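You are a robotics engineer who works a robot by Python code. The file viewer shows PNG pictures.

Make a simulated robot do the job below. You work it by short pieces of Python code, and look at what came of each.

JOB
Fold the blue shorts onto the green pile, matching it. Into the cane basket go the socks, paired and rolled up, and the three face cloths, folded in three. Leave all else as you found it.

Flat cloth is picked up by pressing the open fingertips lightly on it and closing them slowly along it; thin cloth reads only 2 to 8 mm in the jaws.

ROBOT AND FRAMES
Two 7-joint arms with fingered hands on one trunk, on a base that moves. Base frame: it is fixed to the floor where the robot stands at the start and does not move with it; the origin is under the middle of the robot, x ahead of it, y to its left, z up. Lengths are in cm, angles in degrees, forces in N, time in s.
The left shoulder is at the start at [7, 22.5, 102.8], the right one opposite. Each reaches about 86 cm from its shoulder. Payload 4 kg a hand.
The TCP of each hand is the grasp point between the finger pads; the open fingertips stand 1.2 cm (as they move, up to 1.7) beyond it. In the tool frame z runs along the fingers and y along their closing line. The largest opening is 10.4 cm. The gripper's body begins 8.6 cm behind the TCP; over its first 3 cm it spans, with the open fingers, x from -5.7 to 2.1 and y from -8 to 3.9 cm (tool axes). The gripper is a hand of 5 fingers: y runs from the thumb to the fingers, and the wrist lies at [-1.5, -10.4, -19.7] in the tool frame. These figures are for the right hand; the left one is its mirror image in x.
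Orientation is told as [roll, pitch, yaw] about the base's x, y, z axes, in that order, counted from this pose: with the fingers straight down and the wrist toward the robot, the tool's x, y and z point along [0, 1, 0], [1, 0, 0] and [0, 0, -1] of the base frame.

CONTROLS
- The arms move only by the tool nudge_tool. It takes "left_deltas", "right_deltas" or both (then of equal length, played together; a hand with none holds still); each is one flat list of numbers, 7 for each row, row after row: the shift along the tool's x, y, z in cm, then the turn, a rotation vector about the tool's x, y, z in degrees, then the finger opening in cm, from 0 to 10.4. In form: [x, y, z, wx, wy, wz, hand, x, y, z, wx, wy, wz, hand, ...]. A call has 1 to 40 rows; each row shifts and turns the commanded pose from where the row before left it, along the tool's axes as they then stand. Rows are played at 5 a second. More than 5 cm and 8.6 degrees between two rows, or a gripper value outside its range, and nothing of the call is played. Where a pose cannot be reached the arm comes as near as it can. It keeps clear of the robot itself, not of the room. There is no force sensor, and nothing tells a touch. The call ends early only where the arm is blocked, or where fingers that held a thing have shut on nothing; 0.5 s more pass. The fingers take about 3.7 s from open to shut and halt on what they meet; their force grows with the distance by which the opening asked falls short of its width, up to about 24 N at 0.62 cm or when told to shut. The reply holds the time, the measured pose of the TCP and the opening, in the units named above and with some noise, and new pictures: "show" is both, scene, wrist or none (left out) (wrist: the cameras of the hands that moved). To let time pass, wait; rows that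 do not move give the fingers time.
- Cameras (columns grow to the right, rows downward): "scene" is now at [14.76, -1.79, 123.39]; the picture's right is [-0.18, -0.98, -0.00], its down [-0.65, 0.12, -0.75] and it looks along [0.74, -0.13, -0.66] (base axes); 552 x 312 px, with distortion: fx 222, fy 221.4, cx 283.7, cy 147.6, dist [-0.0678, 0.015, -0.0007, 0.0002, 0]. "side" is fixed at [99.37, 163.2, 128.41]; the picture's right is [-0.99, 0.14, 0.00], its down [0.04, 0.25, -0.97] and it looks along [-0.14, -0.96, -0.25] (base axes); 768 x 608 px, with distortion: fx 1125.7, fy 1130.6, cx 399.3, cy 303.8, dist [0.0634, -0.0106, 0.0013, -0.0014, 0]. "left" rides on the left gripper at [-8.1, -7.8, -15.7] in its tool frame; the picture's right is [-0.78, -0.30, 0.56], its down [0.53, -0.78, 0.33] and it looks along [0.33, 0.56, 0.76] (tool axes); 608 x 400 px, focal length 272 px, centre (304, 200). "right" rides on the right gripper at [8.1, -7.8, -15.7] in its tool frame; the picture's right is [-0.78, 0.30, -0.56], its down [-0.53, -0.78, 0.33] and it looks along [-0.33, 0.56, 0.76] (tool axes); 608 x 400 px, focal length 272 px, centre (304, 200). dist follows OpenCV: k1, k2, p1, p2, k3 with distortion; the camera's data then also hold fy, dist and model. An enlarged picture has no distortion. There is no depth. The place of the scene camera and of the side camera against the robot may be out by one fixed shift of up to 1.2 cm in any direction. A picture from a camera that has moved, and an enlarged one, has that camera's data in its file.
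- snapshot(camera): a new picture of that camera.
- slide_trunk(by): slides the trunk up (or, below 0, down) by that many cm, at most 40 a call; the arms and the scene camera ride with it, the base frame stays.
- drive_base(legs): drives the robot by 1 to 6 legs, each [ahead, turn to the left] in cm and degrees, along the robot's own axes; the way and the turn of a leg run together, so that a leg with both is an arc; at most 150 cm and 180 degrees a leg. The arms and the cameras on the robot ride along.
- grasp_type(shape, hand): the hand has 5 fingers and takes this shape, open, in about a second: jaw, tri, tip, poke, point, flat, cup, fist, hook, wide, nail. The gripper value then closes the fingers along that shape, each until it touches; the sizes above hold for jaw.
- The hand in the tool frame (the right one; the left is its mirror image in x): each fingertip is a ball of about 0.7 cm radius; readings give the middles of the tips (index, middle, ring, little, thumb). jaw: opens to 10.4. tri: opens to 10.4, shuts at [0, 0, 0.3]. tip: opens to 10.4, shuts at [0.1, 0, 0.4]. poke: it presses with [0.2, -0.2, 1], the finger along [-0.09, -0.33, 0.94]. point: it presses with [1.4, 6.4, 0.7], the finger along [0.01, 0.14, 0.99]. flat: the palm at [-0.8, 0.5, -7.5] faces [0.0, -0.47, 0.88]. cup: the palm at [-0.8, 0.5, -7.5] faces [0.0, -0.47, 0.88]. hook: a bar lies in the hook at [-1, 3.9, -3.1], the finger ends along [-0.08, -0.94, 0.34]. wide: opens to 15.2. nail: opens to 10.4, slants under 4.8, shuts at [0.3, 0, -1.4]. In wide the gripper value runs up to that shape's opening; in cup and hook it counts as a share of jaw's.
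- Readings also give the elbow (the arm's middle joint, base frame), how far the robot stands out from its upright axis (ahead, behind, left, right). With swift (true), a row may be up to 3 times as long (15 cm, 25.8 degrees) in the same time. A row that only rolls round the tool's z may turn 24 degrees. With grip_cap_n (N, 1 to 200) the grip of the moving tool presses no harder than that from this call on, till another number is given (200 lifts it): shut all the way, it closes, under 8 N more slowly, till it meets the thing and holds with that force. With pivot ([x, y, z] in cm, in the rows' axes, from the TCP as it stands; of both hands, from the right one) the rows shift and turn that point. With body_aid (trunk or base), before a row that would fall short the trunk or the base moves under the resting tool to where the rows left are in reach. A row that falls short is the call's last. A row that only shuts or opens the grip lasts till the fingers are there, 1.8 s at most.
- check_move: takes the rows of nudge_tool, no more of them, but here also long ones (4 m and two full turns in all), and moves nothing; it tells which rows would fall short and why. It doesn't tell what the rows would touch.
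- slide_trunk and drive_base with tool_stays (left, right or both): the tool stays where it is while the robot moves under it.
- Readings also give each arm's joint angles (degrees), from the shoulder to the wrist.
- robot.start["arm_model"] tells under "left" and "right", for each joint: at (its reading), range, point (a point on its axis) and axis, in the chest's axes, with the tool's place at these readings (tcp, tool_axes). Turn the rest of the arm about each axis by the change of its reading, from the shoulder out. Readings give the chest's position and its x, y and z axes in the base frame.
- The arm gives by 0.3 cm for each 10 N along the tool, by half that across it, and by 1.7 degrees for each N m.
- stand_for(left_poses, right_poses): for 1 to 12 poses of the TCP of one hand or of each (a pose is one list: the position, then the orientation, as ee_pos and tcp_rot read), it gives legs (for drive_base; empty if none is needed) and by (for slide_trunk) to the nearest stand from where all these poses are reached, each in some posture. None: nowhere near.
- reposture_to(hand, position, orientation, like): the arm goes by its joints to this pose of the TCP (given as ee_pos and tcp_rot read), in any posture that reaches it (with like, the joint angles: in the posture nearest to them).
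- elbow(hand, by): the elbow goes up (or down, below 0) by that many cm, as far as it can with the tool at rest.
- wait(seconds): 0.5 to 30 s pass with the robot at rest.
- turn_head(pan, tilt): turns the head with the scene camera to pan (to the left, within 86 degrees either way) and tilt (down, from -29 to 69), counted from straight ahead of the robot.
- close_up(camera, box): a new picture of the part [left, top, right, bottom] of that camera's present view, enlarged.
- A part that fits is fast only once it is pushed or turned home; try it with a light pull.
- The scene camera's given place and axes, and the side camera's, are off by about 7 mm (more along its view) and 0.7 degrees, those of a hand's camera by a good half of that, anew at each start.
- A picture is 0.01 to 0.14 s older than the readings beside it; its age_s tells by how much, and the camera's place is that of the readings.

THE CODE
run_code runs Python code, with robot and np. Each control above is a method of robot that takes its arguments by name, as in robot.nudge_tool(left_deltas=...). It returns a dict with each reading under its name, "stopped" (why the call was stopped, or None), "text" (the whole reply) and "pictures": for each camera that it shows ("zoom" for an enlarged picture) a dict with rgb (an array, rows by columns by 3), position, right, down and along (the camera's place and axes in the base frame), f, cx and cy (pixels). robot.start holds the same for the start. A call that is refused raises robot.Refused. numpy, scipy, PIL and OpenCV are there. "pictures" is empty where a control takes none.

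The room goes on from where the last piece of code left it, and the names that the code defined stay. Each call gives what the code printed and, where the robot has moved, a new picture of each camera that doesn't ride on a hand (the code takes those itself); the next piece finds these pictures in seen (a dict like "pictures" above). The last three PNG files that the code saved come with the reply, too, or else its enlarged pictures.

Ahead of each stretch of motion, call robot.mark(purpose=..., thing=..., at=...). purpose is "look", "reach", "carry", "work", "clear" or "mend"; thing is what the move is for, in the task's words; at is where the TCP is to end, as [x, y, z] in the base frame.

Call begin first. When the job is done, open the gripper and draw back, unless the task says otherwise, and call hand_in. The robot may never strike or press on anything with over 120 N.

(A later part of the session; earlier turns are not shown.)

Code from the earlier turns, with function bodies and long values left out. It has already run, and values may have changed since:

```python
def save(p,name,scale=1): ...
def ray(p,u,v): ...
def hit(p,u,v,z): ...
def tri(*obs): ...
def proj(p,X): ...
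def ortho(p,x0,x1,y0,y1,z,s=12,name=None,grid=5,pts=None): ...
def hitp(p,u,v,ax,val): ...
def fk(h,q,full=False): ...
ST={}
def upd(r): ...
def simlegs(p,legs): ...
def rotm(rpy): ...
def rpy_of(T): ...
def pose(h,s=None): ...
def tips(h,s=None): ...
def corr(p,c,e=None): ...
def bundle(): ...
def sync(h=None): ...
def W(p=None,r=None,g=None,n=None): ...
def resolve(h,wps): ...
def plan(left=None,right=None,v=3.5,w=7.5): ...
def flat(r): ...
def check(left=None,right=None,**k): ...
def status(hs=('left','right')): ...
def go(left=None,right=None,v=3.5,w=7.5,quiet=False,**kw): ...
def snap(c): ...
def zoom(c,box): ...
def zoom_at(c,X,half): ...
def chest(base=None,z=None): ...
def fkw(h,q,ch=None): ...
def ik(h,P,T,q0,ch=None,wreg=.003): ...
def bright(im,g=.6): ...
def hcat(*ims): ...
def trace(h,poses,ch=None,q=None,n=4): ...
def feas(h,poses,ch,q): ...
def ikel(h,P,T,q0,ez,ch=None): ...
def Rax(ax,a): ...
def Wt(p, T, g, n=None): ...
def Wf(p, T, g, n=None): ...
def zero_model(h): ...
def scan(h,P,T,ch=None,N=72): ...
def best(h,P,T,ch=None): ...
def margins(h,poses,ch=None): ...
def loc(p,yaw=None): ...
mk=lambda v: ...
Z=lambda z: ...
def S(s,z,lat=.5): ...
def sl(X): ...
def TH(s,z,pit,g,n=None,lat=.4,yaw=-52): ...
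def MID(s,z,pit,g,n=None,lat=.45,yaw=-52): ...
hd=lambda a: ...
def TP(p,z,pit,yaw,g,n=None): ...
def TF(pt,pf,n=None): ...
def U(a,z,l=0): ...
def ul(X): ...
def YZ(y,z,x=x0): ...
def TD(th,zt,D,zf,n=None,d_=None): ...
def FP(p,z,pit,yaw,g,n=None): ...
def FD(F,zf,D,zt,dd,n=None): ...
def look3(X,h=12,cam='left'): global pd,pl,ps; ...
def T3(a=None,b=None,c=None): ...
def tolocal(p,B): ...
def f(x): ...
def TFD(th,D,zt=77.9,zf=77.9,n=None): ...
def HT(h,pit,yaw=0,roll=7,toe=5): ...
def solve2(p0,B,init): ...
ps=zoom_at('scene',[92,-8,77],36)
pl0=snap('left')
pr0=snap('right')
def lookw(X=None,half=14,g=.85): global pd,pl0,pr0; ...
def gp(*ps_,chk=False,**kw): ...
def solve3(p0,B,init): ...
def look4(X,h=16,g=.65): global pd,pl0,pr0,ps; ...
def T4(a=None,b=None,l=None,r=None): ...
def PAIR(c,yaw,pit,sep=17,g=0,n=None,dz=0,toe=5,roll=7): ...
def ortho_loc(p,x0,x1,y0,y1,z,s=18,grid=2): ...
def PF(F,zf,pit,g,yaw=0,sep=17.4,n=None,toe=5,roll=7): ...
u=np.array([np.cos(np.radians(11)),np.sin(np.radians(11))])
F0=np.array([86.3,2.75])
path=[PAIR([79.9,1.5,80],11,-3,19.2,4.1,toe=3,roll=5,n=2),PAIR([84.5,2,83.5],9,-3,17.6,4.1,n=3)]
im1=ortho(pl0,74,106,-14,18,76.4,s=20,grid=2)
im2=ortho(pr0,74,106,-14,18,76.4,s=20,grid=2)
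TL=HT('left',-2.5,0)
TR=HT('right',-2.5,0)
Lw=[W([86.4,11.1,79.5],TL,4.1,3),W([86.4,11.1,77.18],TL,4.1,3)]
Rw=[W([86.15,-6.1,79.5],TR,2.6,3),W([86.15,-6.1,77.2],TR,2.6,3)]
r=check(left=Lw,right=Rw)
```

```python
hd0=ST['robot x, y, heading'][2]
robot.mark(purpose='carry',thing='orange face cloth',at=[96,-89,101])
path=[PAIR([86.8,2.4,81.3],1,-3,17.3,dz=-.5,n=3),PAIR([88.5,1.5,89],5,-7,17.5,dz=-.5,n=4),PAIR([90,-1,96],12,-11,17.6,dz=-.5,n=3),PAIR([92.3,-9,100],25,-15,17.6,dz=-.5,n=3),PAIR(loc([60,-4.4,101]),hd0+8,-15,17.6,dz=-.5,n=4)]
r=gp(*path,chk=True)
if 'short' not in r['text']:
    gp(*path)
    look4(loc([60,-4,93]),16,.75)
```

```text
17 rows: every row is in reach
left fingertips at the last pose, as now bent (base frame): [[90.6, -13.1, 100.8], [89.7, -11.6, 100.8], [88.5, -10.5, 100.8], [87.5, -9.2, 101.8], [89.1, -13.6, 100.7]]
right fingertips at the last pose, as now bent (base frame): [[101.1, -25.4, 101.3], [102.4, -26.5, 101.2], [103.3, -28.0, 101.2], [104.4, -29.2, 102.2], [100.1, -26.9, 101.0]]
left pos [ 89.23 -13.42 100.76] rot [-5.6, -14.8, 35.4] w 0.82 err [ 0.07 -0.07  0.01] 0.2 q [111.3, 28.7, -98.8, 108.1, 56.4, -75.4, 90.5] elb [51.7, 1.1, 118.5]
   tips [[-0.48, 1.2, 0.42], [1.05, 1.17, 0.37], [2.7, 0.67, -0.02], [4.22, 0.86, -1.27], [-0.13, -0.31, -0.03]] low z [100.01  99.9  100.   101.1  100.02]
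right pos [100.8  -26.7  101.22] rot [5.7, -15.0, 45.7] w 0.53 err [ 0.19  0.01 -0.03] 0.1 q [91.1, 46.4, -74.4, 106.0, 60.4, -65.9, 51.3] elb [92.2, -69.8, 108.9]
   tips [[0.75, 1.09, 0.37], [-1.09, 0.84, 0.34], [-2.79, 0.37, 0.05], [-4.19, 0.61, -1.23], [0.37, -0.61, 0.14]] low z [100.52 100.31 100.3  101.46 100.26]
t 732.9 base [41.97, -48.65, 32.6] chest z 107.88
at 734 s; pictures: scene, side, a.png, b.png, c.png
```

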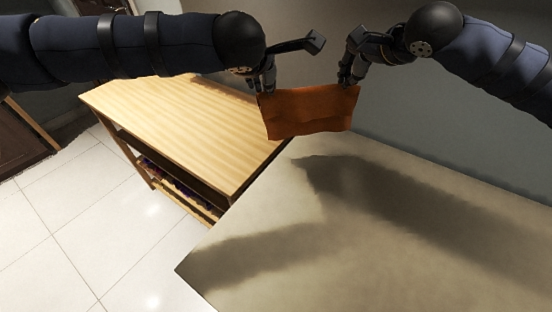

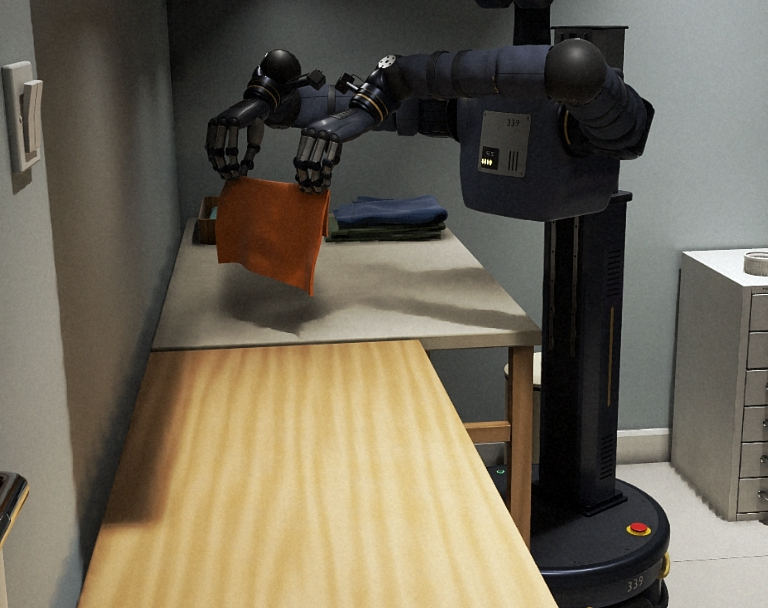

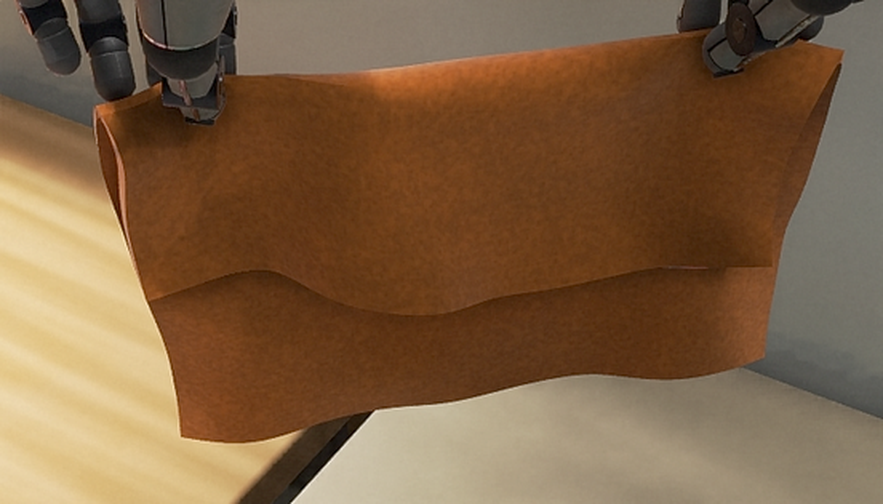

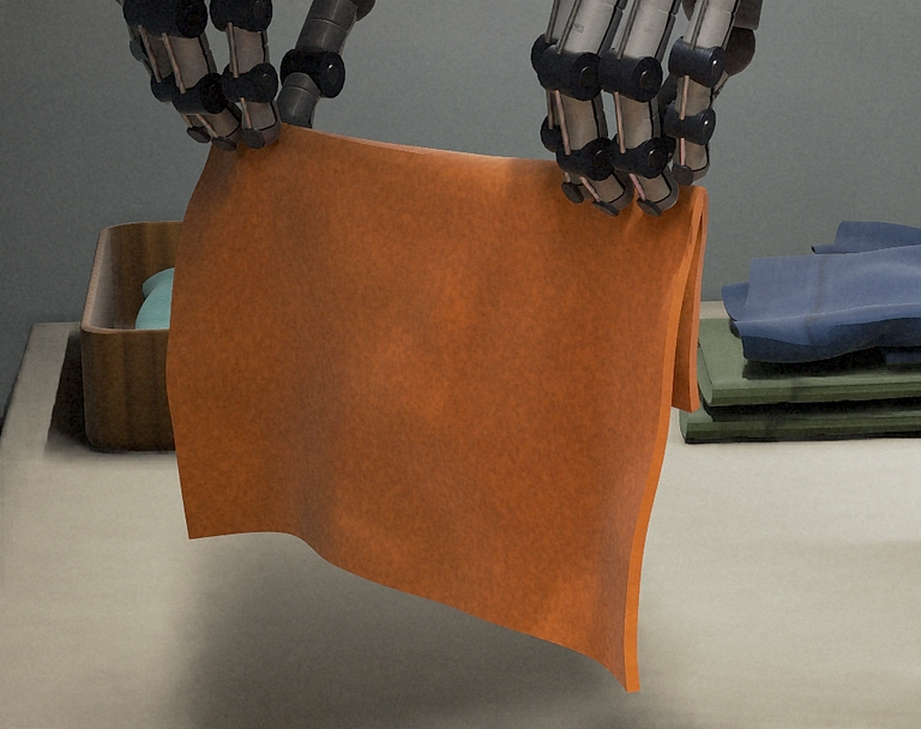

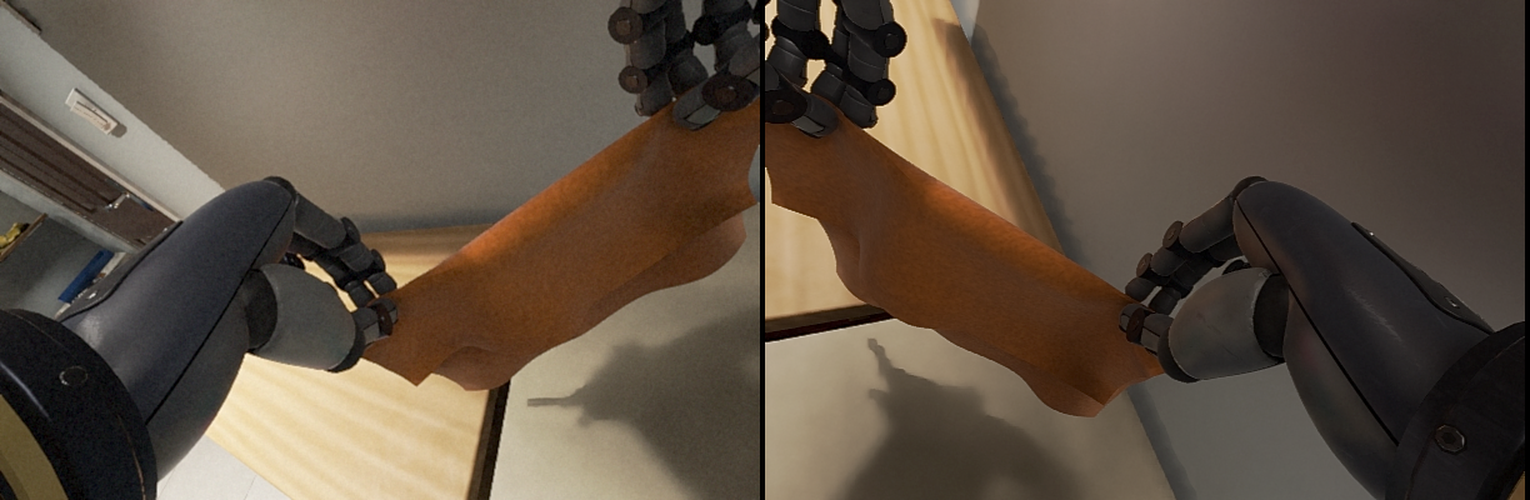

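```python
p0=np.array(ST['robot x, y, heading']);legs=solve3(p0,(41.3,-66,-27),[-17,-60,17]);print(legs)
r=upd(robot.drive_base(legs=legs));print(r['stopped']);sync();status(['left','right'])
robot.mark(purpose='carry',thing='orange face cloth',at=[100.5,-99.6,100.5])
path=[PAIR([97.5,-103,101],-9,-15,17.4),PAIR([100.5,-108.3,100.5],0,-15,17.3)]
r=gp(*path,chk=True)
trace('right',[(np.round(p[1]['p'],1),p[1]['r']) for p in path+[PAIR([109.5,-108.3,88],0,-36,17.4)]])
if 'short' not in r['text']:
    gp(*path,v=3,w=6)
    look4([100,-108,88],19)
```

```text
[[-18.3, 0], [0, -59.6], [16.5, 0]]
None
left pos [ 95.04 -89.01 100.83] rot [-5.6, -14.9, -24.2] w 0.59 err [0. 0. 0.] 0.0 q [111.3, 28.7, -98.7, 108.1, 56.4, -75.5, 90.5] elb [88.7, -49.3, 118.5]
   tips [[-0.68, 1.06, 0.34], [1.12, 1.12, 0.48], [2.68, 0.59, 0.02], [4.18, 0.81, -1.19], [-0.21, -0.25, 0.1]] low z [100.14  99.85 100.01 101.09  99.99]
right pos [  89.42 -105.73  101.25] rot [5.7, -15.0, -13.9] w 0.49 err [0. 0. 0.] 0.0 q [91.0, 46.4, -74.3, 106.0, 60.4, -65.9, 51.2] elb [47.9, -120.2, 108.8]
   tips [[0.75, 1.09, 0.37], [-1.07, 0.97, 0.41], [-2.79, 0.37, 0.05], [-4.19, 0.61, -1.23], [0.22, -0.54, 0.09]] low z [100.55 100.3  100.33 101.49 100.34]
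t 741.9 base [40.66, -65.78, -27.4] chest z 107.88
5 rows: every row is in reach
left fingertips at the last pose, as now bent (base frame): [[101.7, -100.4, 100.4], [101.9, -98.6, 100.2], [101.5, -97.0, 100.3], [101.6, -95.4, 101.4], [100.3, -99.8, 100.3]]
right fingertips at the last pose, as now bent (base frame): [[101.7, -116.0, 100.4], [101.8, -117.8, 100.2], [101.3, -119.6, 100.3], [101.4, -121.1, 101.4], [100.1, -116.7, 100.2]]
right [  96.1 -111.6  101. ] q [ 89.  40. -72.  80.  76. -56.  19.] err 0.0 elb [  51. -119.  108.] wr [  81. -114.  117.]
right [ 100.5 -117.   100.5] q [ 89.  29. -66.  50.  92. -58. -15.] err 0.0 elb [  57. -115.  108.] wr [  86. -122.  117.]
right [ 109.5 -117.    88. ] q [ 72.  13. -46.  25. 107. -35. -62.] err 0.0 elb [  62. -109.   99.] wr [  90. -122.   98.]
left pos [100.53 -99.74 100.39] rot [-5.5, -14.7, -5.4] w 0.59 err [ 0.03 -0.09 -0.11] 0.3 q [107.0, 2.8, -99.8, 70.2, 57.0, -82.0, 93.5] elb [85.4, -63.8, 117.2]
   tips [[-0.68, 1.06, 0.34], [1.12, 1.12, 0.48], [2.68, 0.59, 0.02], [4.18, 0.81, -1.19], [-0.21, -0.25, 0.1]] low z [ 99.69  99.41  99.57 100.65  99.55]
right pos [ 100.55 -117.    100.45] rot [5.9, -15.2, 5.2] w 0.53 err [ 0.05 -0.05 -0.05] 0.4 q [88.4, 29.2, -65.6, 50.8, 91.8, -57.7, -15.1] elb [56.5, -115.5, 107.9]
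   tips [[0.75, 1.09, 0.37], [-1.07, 0.97, 0.41], [-2.79, 0.37, 0.05], [-4.19, 0.61, -1.23], [0.22, -0.54, 0.09]] low z [ 99.76  99.5   99.52 100.67  99.54]
t 744.0 base [40.66, -65.78, -27.4] chest z 107.92
at 745 s; pictures: scene, side, a.png, b.png, c.png
```

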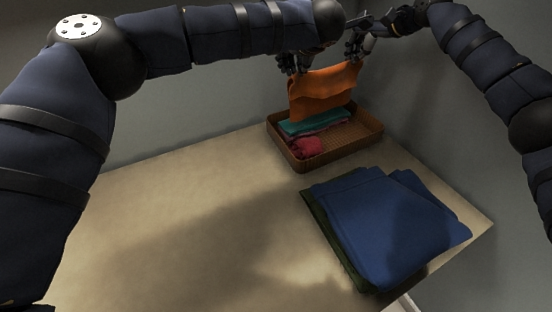

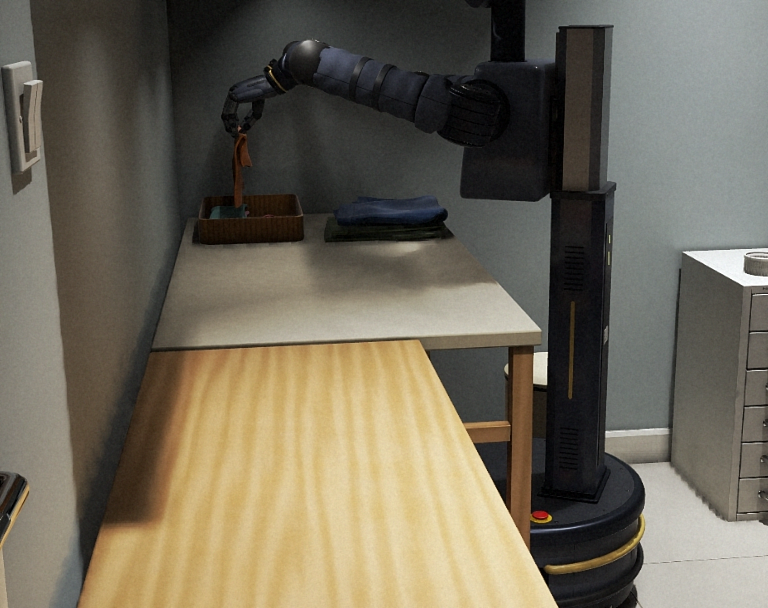

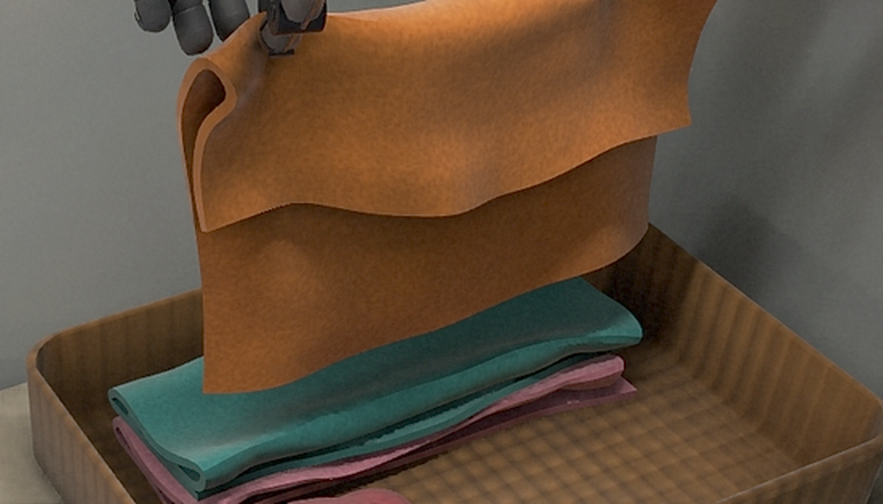

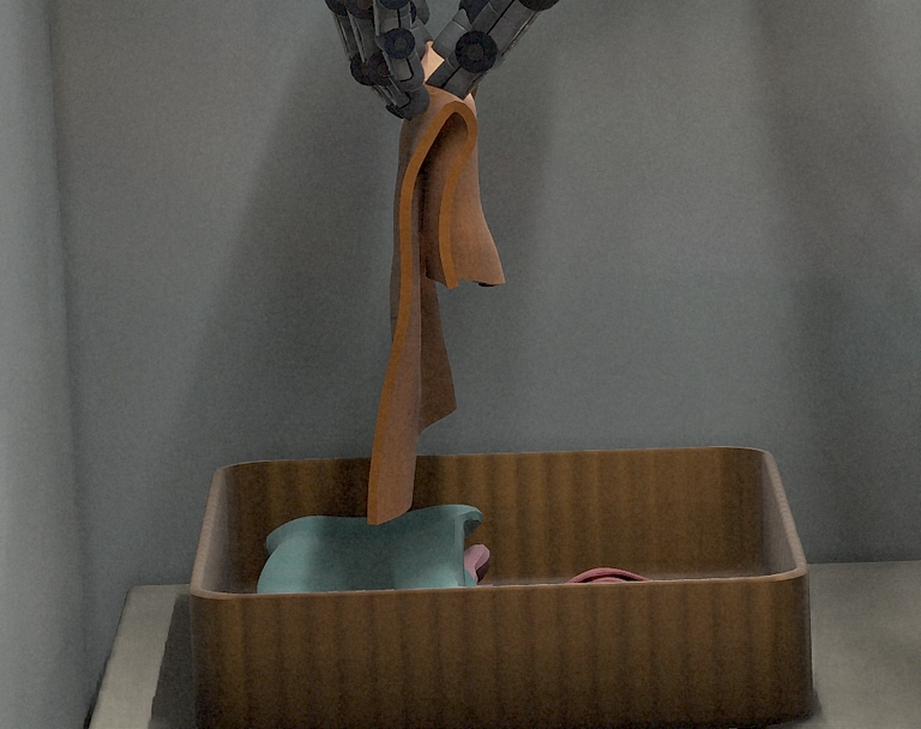

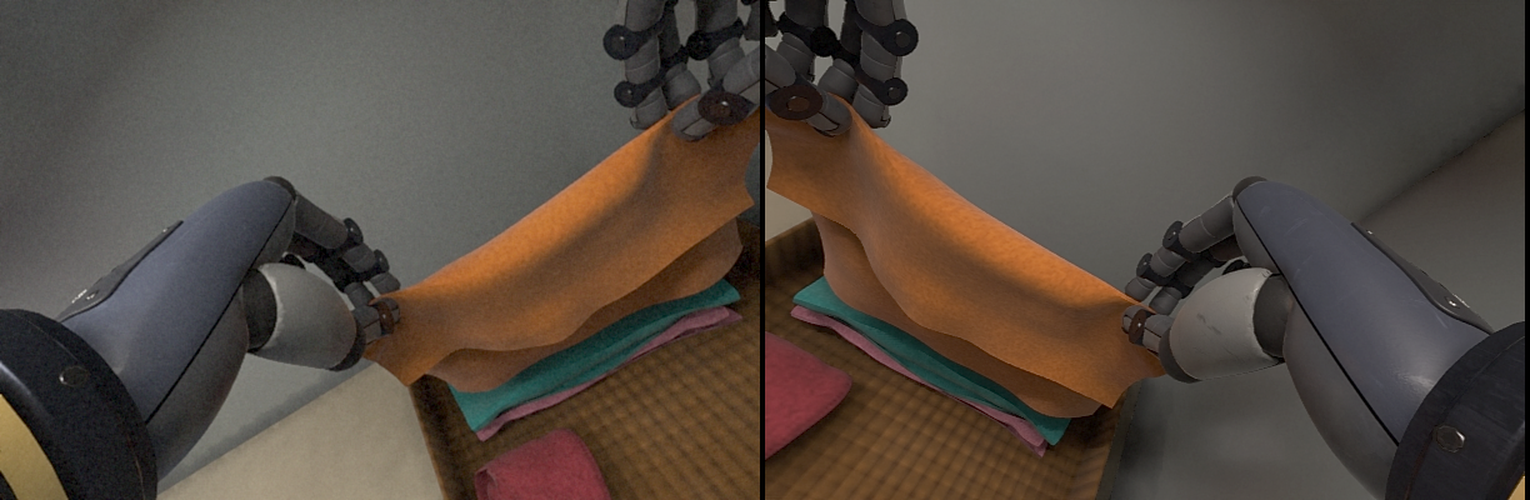

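```python
print('botL',T4(a=(204,392),b=(372,523)),T4(a=(204,392),r=(825,275)))
print('botR',T4(l=(742,246),r=(1100,408)),T4(a=(648,228),l=(742,246)))
print('flapL',T4(a=(204,231),b=(451,288),l=(406,385),r=(768,188)))
print('flapR',T4(a=(690,126),l=(752,203),r=(1112,407)))
print('flapM',T4(a=(445,216),b=(503,283)),T4(a=(445,216),l=(575,335)))
print('foldL',T4(a=(203,60),b=(456,100)))
print('teal nearL',T4(a=(205,480),l=(472,425),r=(794,298)),'nearR',T4(a=(641,325),b=(480,514),l=(738,293)))
print('teal farL',hit(ps,110/1.6,392/1.6,80.2))
# fluting of the lower edge seen from above
im1=ortho(ps,94,110,-124,-92,84.3,s=18,grid=2);im2=ortho(pr0,94,110,-124,-92,84.3,s=18,grid=2)
save(bright(hcat(im1,im2)),'a.png',1.2)
```

```text
botL (array([103.41, -98.46,  82.8 ]), [0.72, 0.72]) (array([101.53, -97.75,  83.37]), [0.16, 0.16])
botR (array([ 101.76, -121.88,   84.36]), [0.63, 0.63]) (array([ 100.95, -121.06,   84.98]), [0.22, 0.22])
flapL (array([100.16, -96.61,  92.81]), [0.17, 0.22, 0.09, 0.27])
flapR (array([  99.97, -120.59,   90.87]), [0.14, 0.25, 0.14])
flapM (array([  98.3 , -106.75,   91.53]), [0.05, 0.05]) (array([  98.74, -107.49,   90.87]), [0.31, 0.31])
foldL (array([ 99.87, -96.53, 100.03]), [0.0, 0.0])
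teal nearL (array([100.19, -96.69,  80.21]), [0.33, 0.4, 0.2]) nearR (array([  99.85, -120.68,   80.03]), [0.17, 0.24, 0.13])
teal farL [107.22068506 -95.70778513  80.2       ]
at 745 s; pictures: a.png
```

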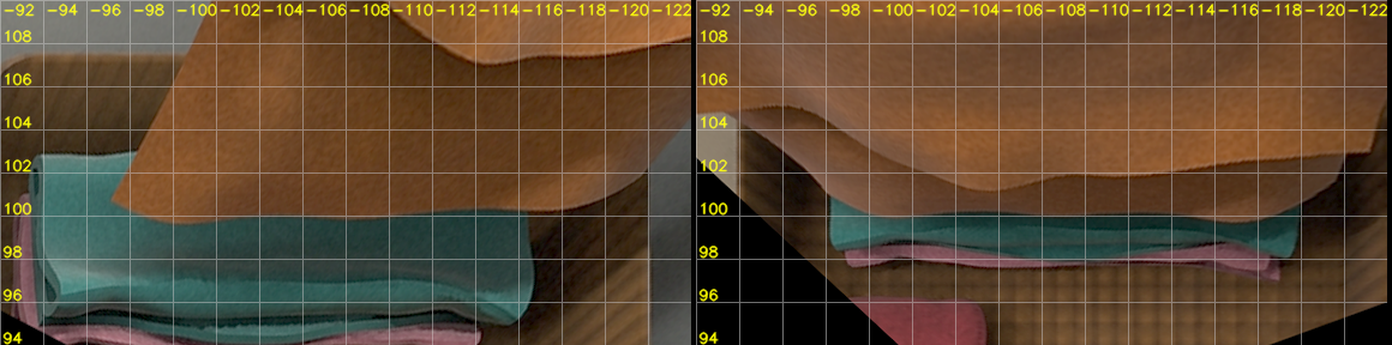

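```python
ps=zoom_at('scene',[100,-110,92],21);pd=zoom_at('side',[100,-108,92],14);pl0=snap('left');pr0=snap('right')
save(bright(ps['rgb'],.65),'a.png',1.6);save(bright(pd['rgb'],.65),'b.png',1.2);save(hcat(bright(pl0['rgb'],.65),bright(pr0['rgb'],.65)),'c.png',1.25)
```

```text
at 749 s; pictures: a.png, b.png, c.png
```

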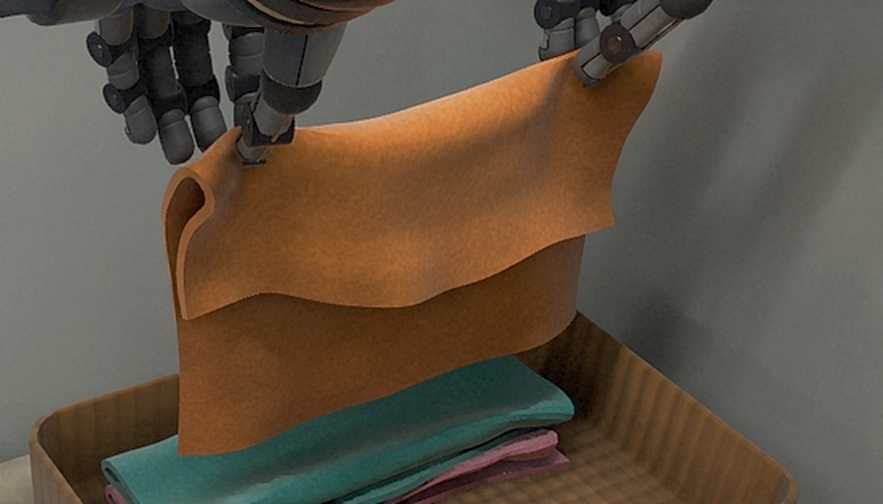

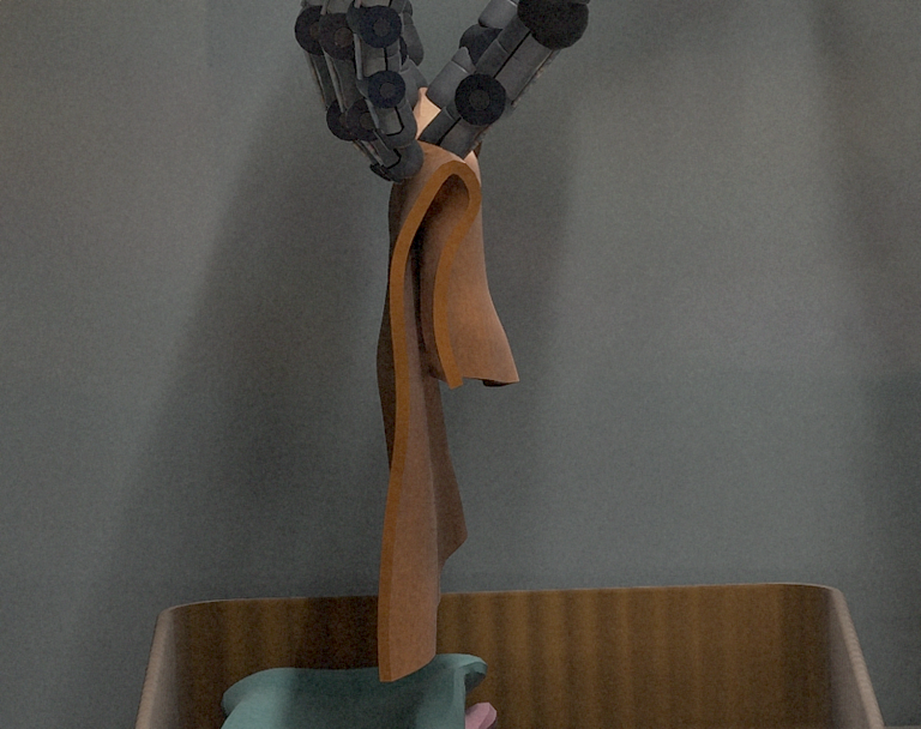

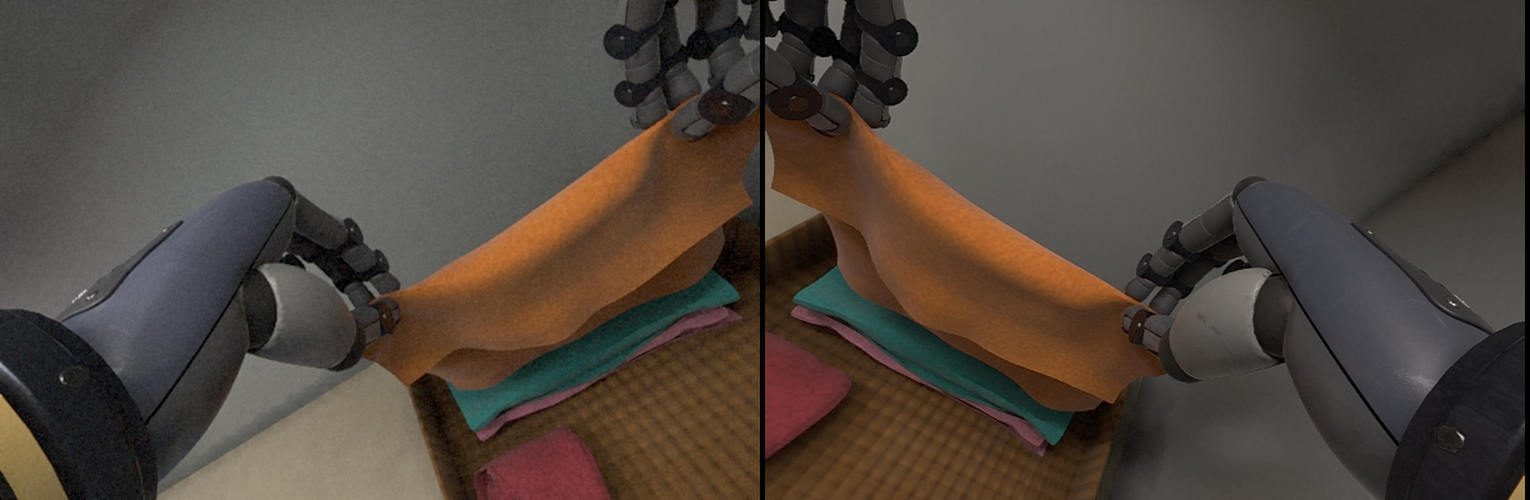

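```python
robot.mark(purpose='work',thing='orange face cloth',at=[108,-99.6,91])
path=[PAIR([100.7,-108.4,97.0],3.3,-15,17.3,dz=1.4,n=3),PAIR([102.2,-108.4,95.9],3,-16,17.3,dz=1.4,n=2),PAIR([105.3,-108.4,94.2],2,-21,17.3,dz=1.0,n=3),PAIR([108.2,-108.4,91.2],0,-31,17.3,dz=0,n=3)]
r=gp(*path,chk=True)
if 'short' not in r['text']:
    gp(*path)
    look4([103,-108,85],17)
```

```text
11 rows: every row is in reach
left fingertips at the last pose, as now bent (base frame): [[109.4, -100.5, 91.4], [109.6, -98.8, 91.3], [109.2, -97.1, 91.3], [109.0, -95.5, 92.3], [108.1, -99.9, 90.9]]
right fingertips at the last pose, as now bent (base frame): [[109.4, -116.1, 91.4], [109.5, -117.9, 91.3], [109.1, -119.7, 91.2], [108.8, -121.2, 92.2], [107.9, -116.8, 90.8]]
left pos [108.33 -99.72  91.14] rot [-4.3, -30.9, -5.7] w 0.59 err [ 0.13  0.03 -0.06] 0.3 q [96.9, 1.0, -112.8, 64.3, 34.9, -72.1, 105.6] elb [86.0, -65.2, 111.1]
   tips [[-0.68, 1.06, 0.34], [1.12, 1.12, 0.48], [2.68, 0.59, 0.02], [4.18, 0.81, -1.19], [-0.21, -0.25, 0.1]] low z [90.74 90.53 90.55 91.61 90.24]
right pos [ 108.31 -116.94   91.11] rot [3.8, -31.0, 6.1] w 0.53 err [ 0.11  0.11 -0.09] 0.3 q [76.0, 18.3, -56.2, 33.8, 101.7, -36.7, -44.1] elb [60.5, -111.1, 101.3]
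   tips [[0.7, 1.09, 0.49], [-1.07, 0.97, 0.41], [-2.79, 0.37, 0.05], [-4.19, 0.61, -1.23], [0.22, -0.54, 0.09]] low z [90.59 90.5  90.4  91.54 90.07]
t 752.0 base [40.66, -65.78, -27.4] chest z 107.88
at 752 s; pictures: scene, side, a.png, b.png, c.png
```

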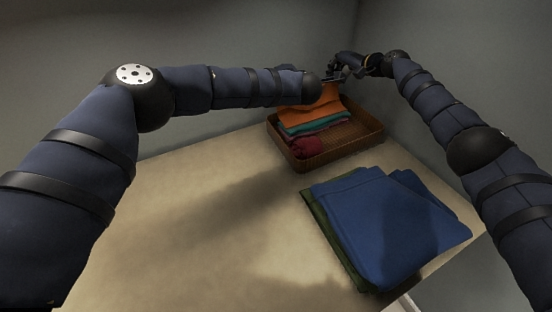

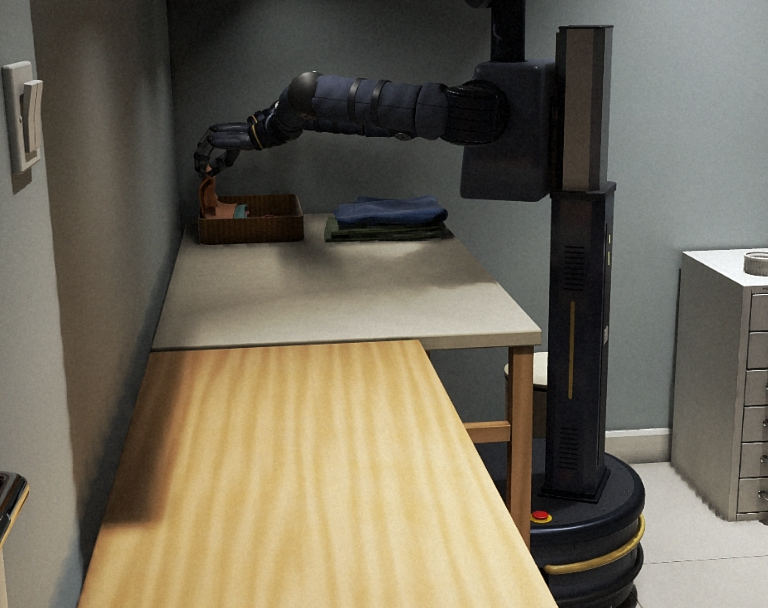

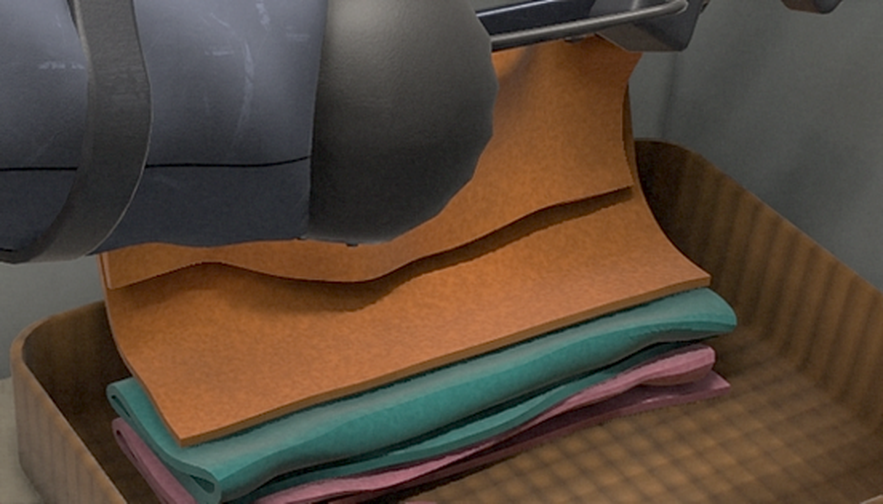

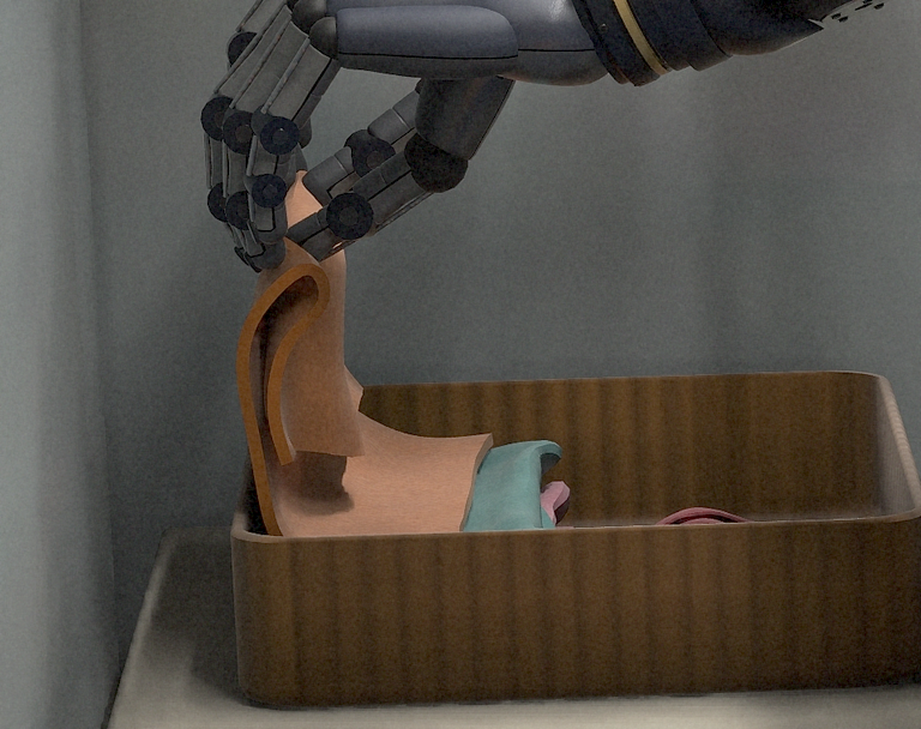

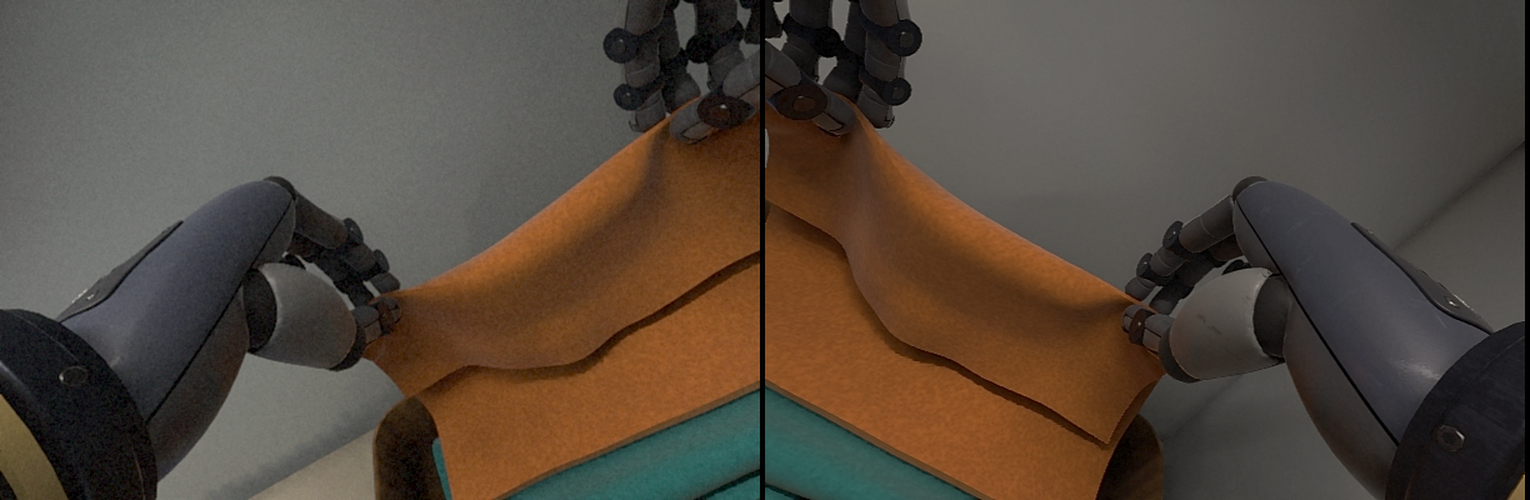

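```python
print('botL',hit(ps,183/1.6,441/1.6,80.5).round(1),'botR',T4(a=(709,277),b=(490,434)),'mid',hit(ps,450/1.6,352/1.6,80.5).round(1))
print('flapL',T4(a=(109,288),b=(287,463),l=(407,397)),'flapR',T4(a=(631,186),r=(1107,444)),'flapM',T4(a=(365,281),b=(362,455),l=(575,362)))
```

```text
botL [102.8 -96.7  80.5] botR (array([ 102.2 , -121.16,   80.31]), [0.07, 0.07]) mid [ 102.7 -108.6   80.5]
flapL (array([109.05, -96.65,  83.66]), [0.08, 0.06, 0.14]) flapR (array([ 107.51, -120.83,   81.73]), [0.0, 0.0]) flapM (array([ 106.68, -106.79,   82.12]), [0.18, 0.02, 0.17])
at 752 s; pictures: none, as the robot has not moved
```

```python
robot.mark(purpose='mend',thing='orange face cloth',at=[99.7,-99.7,98.3])
path=[PAIR([105.0,-108.4,94.6],1,-22,17.3,dz=1.0,n=3),PAIR([102.2,-108.4,96.9],2,-16,17.3,dz=1.4,n=3),PAIR([100.2,-108.4,97.5],2.5,-15,17.3,dz=1.4,n=4)]
gp(*path)
look4([101,-108,86],17)
```

```text
left pos [ 99.96 -99.68  98.16] rot [-5.7, -14.7, -2.9] w 0.59 err [ 0.14  0.08 -0.04] 0.3 q [105.6, 1.8, -101.6, 70.9, 56.2, -83.2, 98.1] elb [85.3, -64.5, 116.4]
   tips [[-0.68, 1.06, 0.34], [1.12, 1.12, 0.48], [2.68, 0.59, 0.02], [4.18, 0.81, -1.19], [-0.21, -0.25, 0.1]] low z [97.47 97.17 97.33 98.41 97.32]
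right pos [ 100.72 -116.91   96.75] rot [5.6, -14.8, 7.4] w 0.49 err [ 0.14  0.13 -0.05] 0.3 q [85.0, 28.8, -65.3, 49.7, 93.3, -55.9, -19.9] elb [56.7, -115.4, 106.2]
   tips [[0.78, 1.13, 0.43], [-1.07, 0.97, 0.41], [-2.79, 0.37, 0.05], [-4.19, 0.61, -1.23], [0.22, -0.54, 0.09]] low z [96.   95.8  95.83 96.99 95.85]
t 754.8 base [40.66, -65.78, -27.4] chest z 107.93
at 756 s; pictures: scene, side, a.png, b.png, c.png
```

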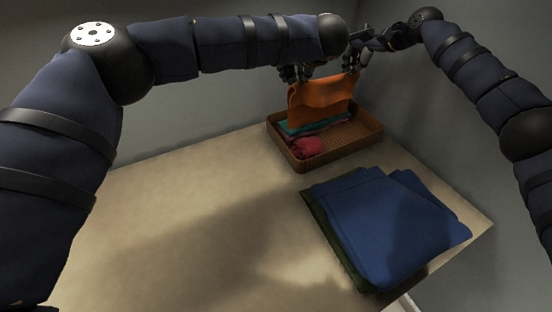

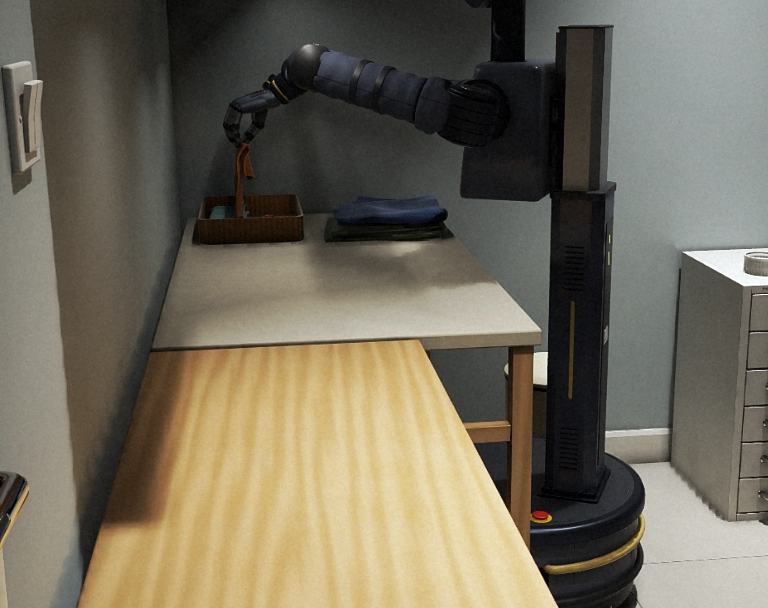

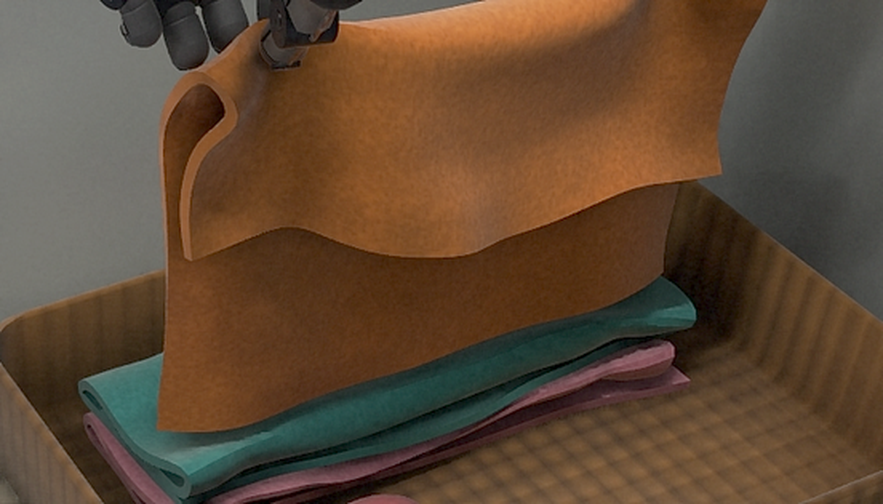

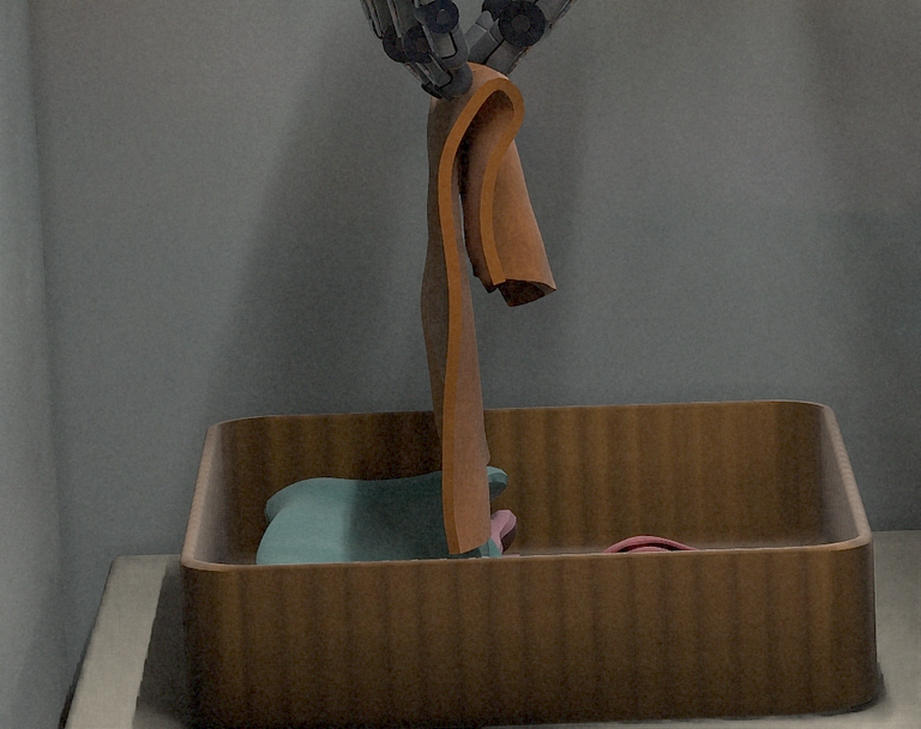

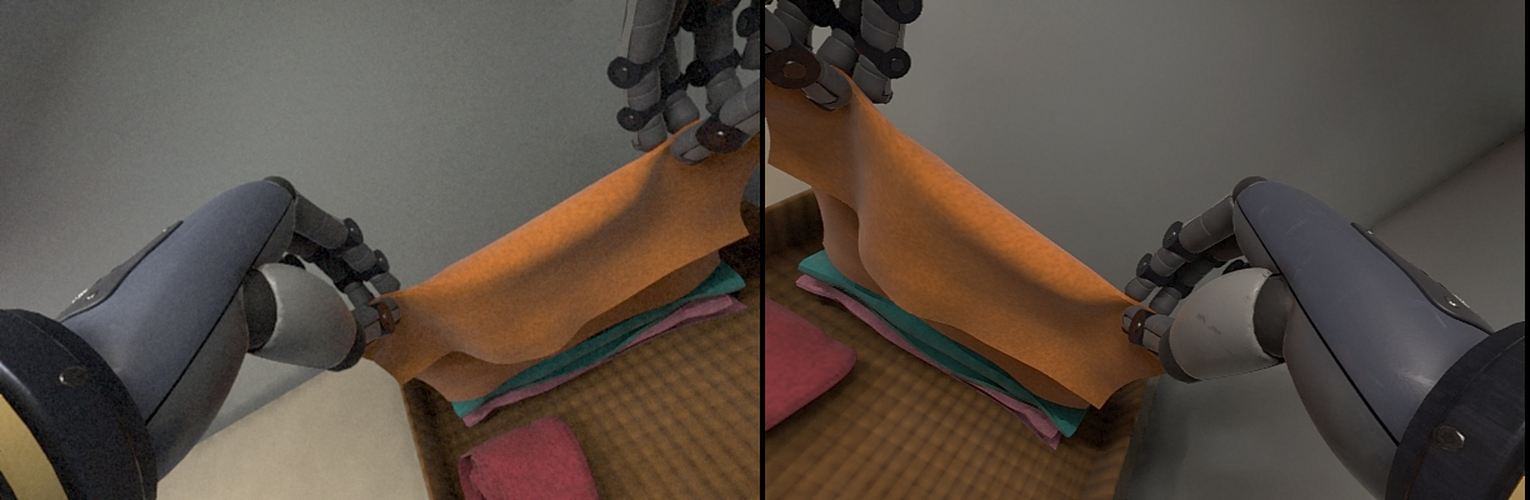

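```python
print('botL',T4(a=(159,430),b=(452,553)),T4(a=(159,430),r=(824,245)))
for uv in [(230,431),(330,396),(450,352),(600,305),(660,274)]: print(hit(ps,uv[0]/1.6,uv[1]/1.6,80.8).round(1))
print('botR',T4(a=(661,274),l=(720,258)))
```

```text
botL (array([101.73, -96.47,  81.37]), [0.17, 0.17]) (array([101.87, -96.6 ,  81.32]), [0.12, 0.12])
[101.2 -99.3  80.8]
[ 101.3 -103.8   80.8]
[ 101.4 -109.5   80.8]
[ 101.2 -116.7   80.8]
[ 101.7 -120.2   80.8]
botR (array([ 102.13, -120.81,   80.35]), [0.09, 0.09])
at 756 s; pictures: none, as the robot has not moved
```

```python
robot.mark(purpose='work',thing='orange face cloth',at=[108.5,-99.7,90])
path=[PAIR([99.5,-108.4,97.2],4,-15,17.3,dz=1.2,n=3),PAIR([99.8,-108.4,96.3],4,-15,17.3,dz=1.0,n=2),PAIR([101.3,-108.4,95.0],3.5,-17,17.3,dz=.9,n=2),PAIR([104.3,-108.4,92.9],2,-23,17.3,dz=.5,n=3),PAIR([107.8,-108.4,90.6],0,-32,17.3,dz=-.6,n=3)]
gp(*path)
look4([103,-108,85],17)
```

```text
left pos [107.91 -99.66  90.28] rot [-4.1, -31.9, -5.9] w 0.59 err [ 0.11  0.09 -0.02] 0.2 q [96.7, 0.5, -114.8, 65.2, 34.0, -72.6, 108.0] elb [85.9, -65.4, 111.0]
   tips [[-0.68, 1.06, 0.34], [1.12, 1.12, 0.48], [2.68, 0.59, 0.02], [4.18, 0.81, -1.19], [-0.21, -0.25, 0.1]] low z [89.89 89.7  89.71 90.76 89.38]
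right pos [ 107.91 -116.93   90.88] rot [4.0, -32.1, 5.9] w 0.53 err [ 0.11  0.12 -0.02] 0.3 q [74.4, 19.9, -56.0, 37.1, 101.8, -35.2, -43.4] elb [59.7, -111.7, 100.5]
   tips [[0.69, 1.12, 0.51], [-1.07, 0.97, 0.41], [-2.79, 0.37, 0.05], [-4.19, 0.61, -1.23], [0.22, -0.54, 0.09]] low z [90.38 90.29 90.17 91.3  89.83]
t 759.0 base [40.66, -65.78, -27.4] chest z 107.94
at 759 s; pictures: scene, side, a.png, b.png, c.png
```

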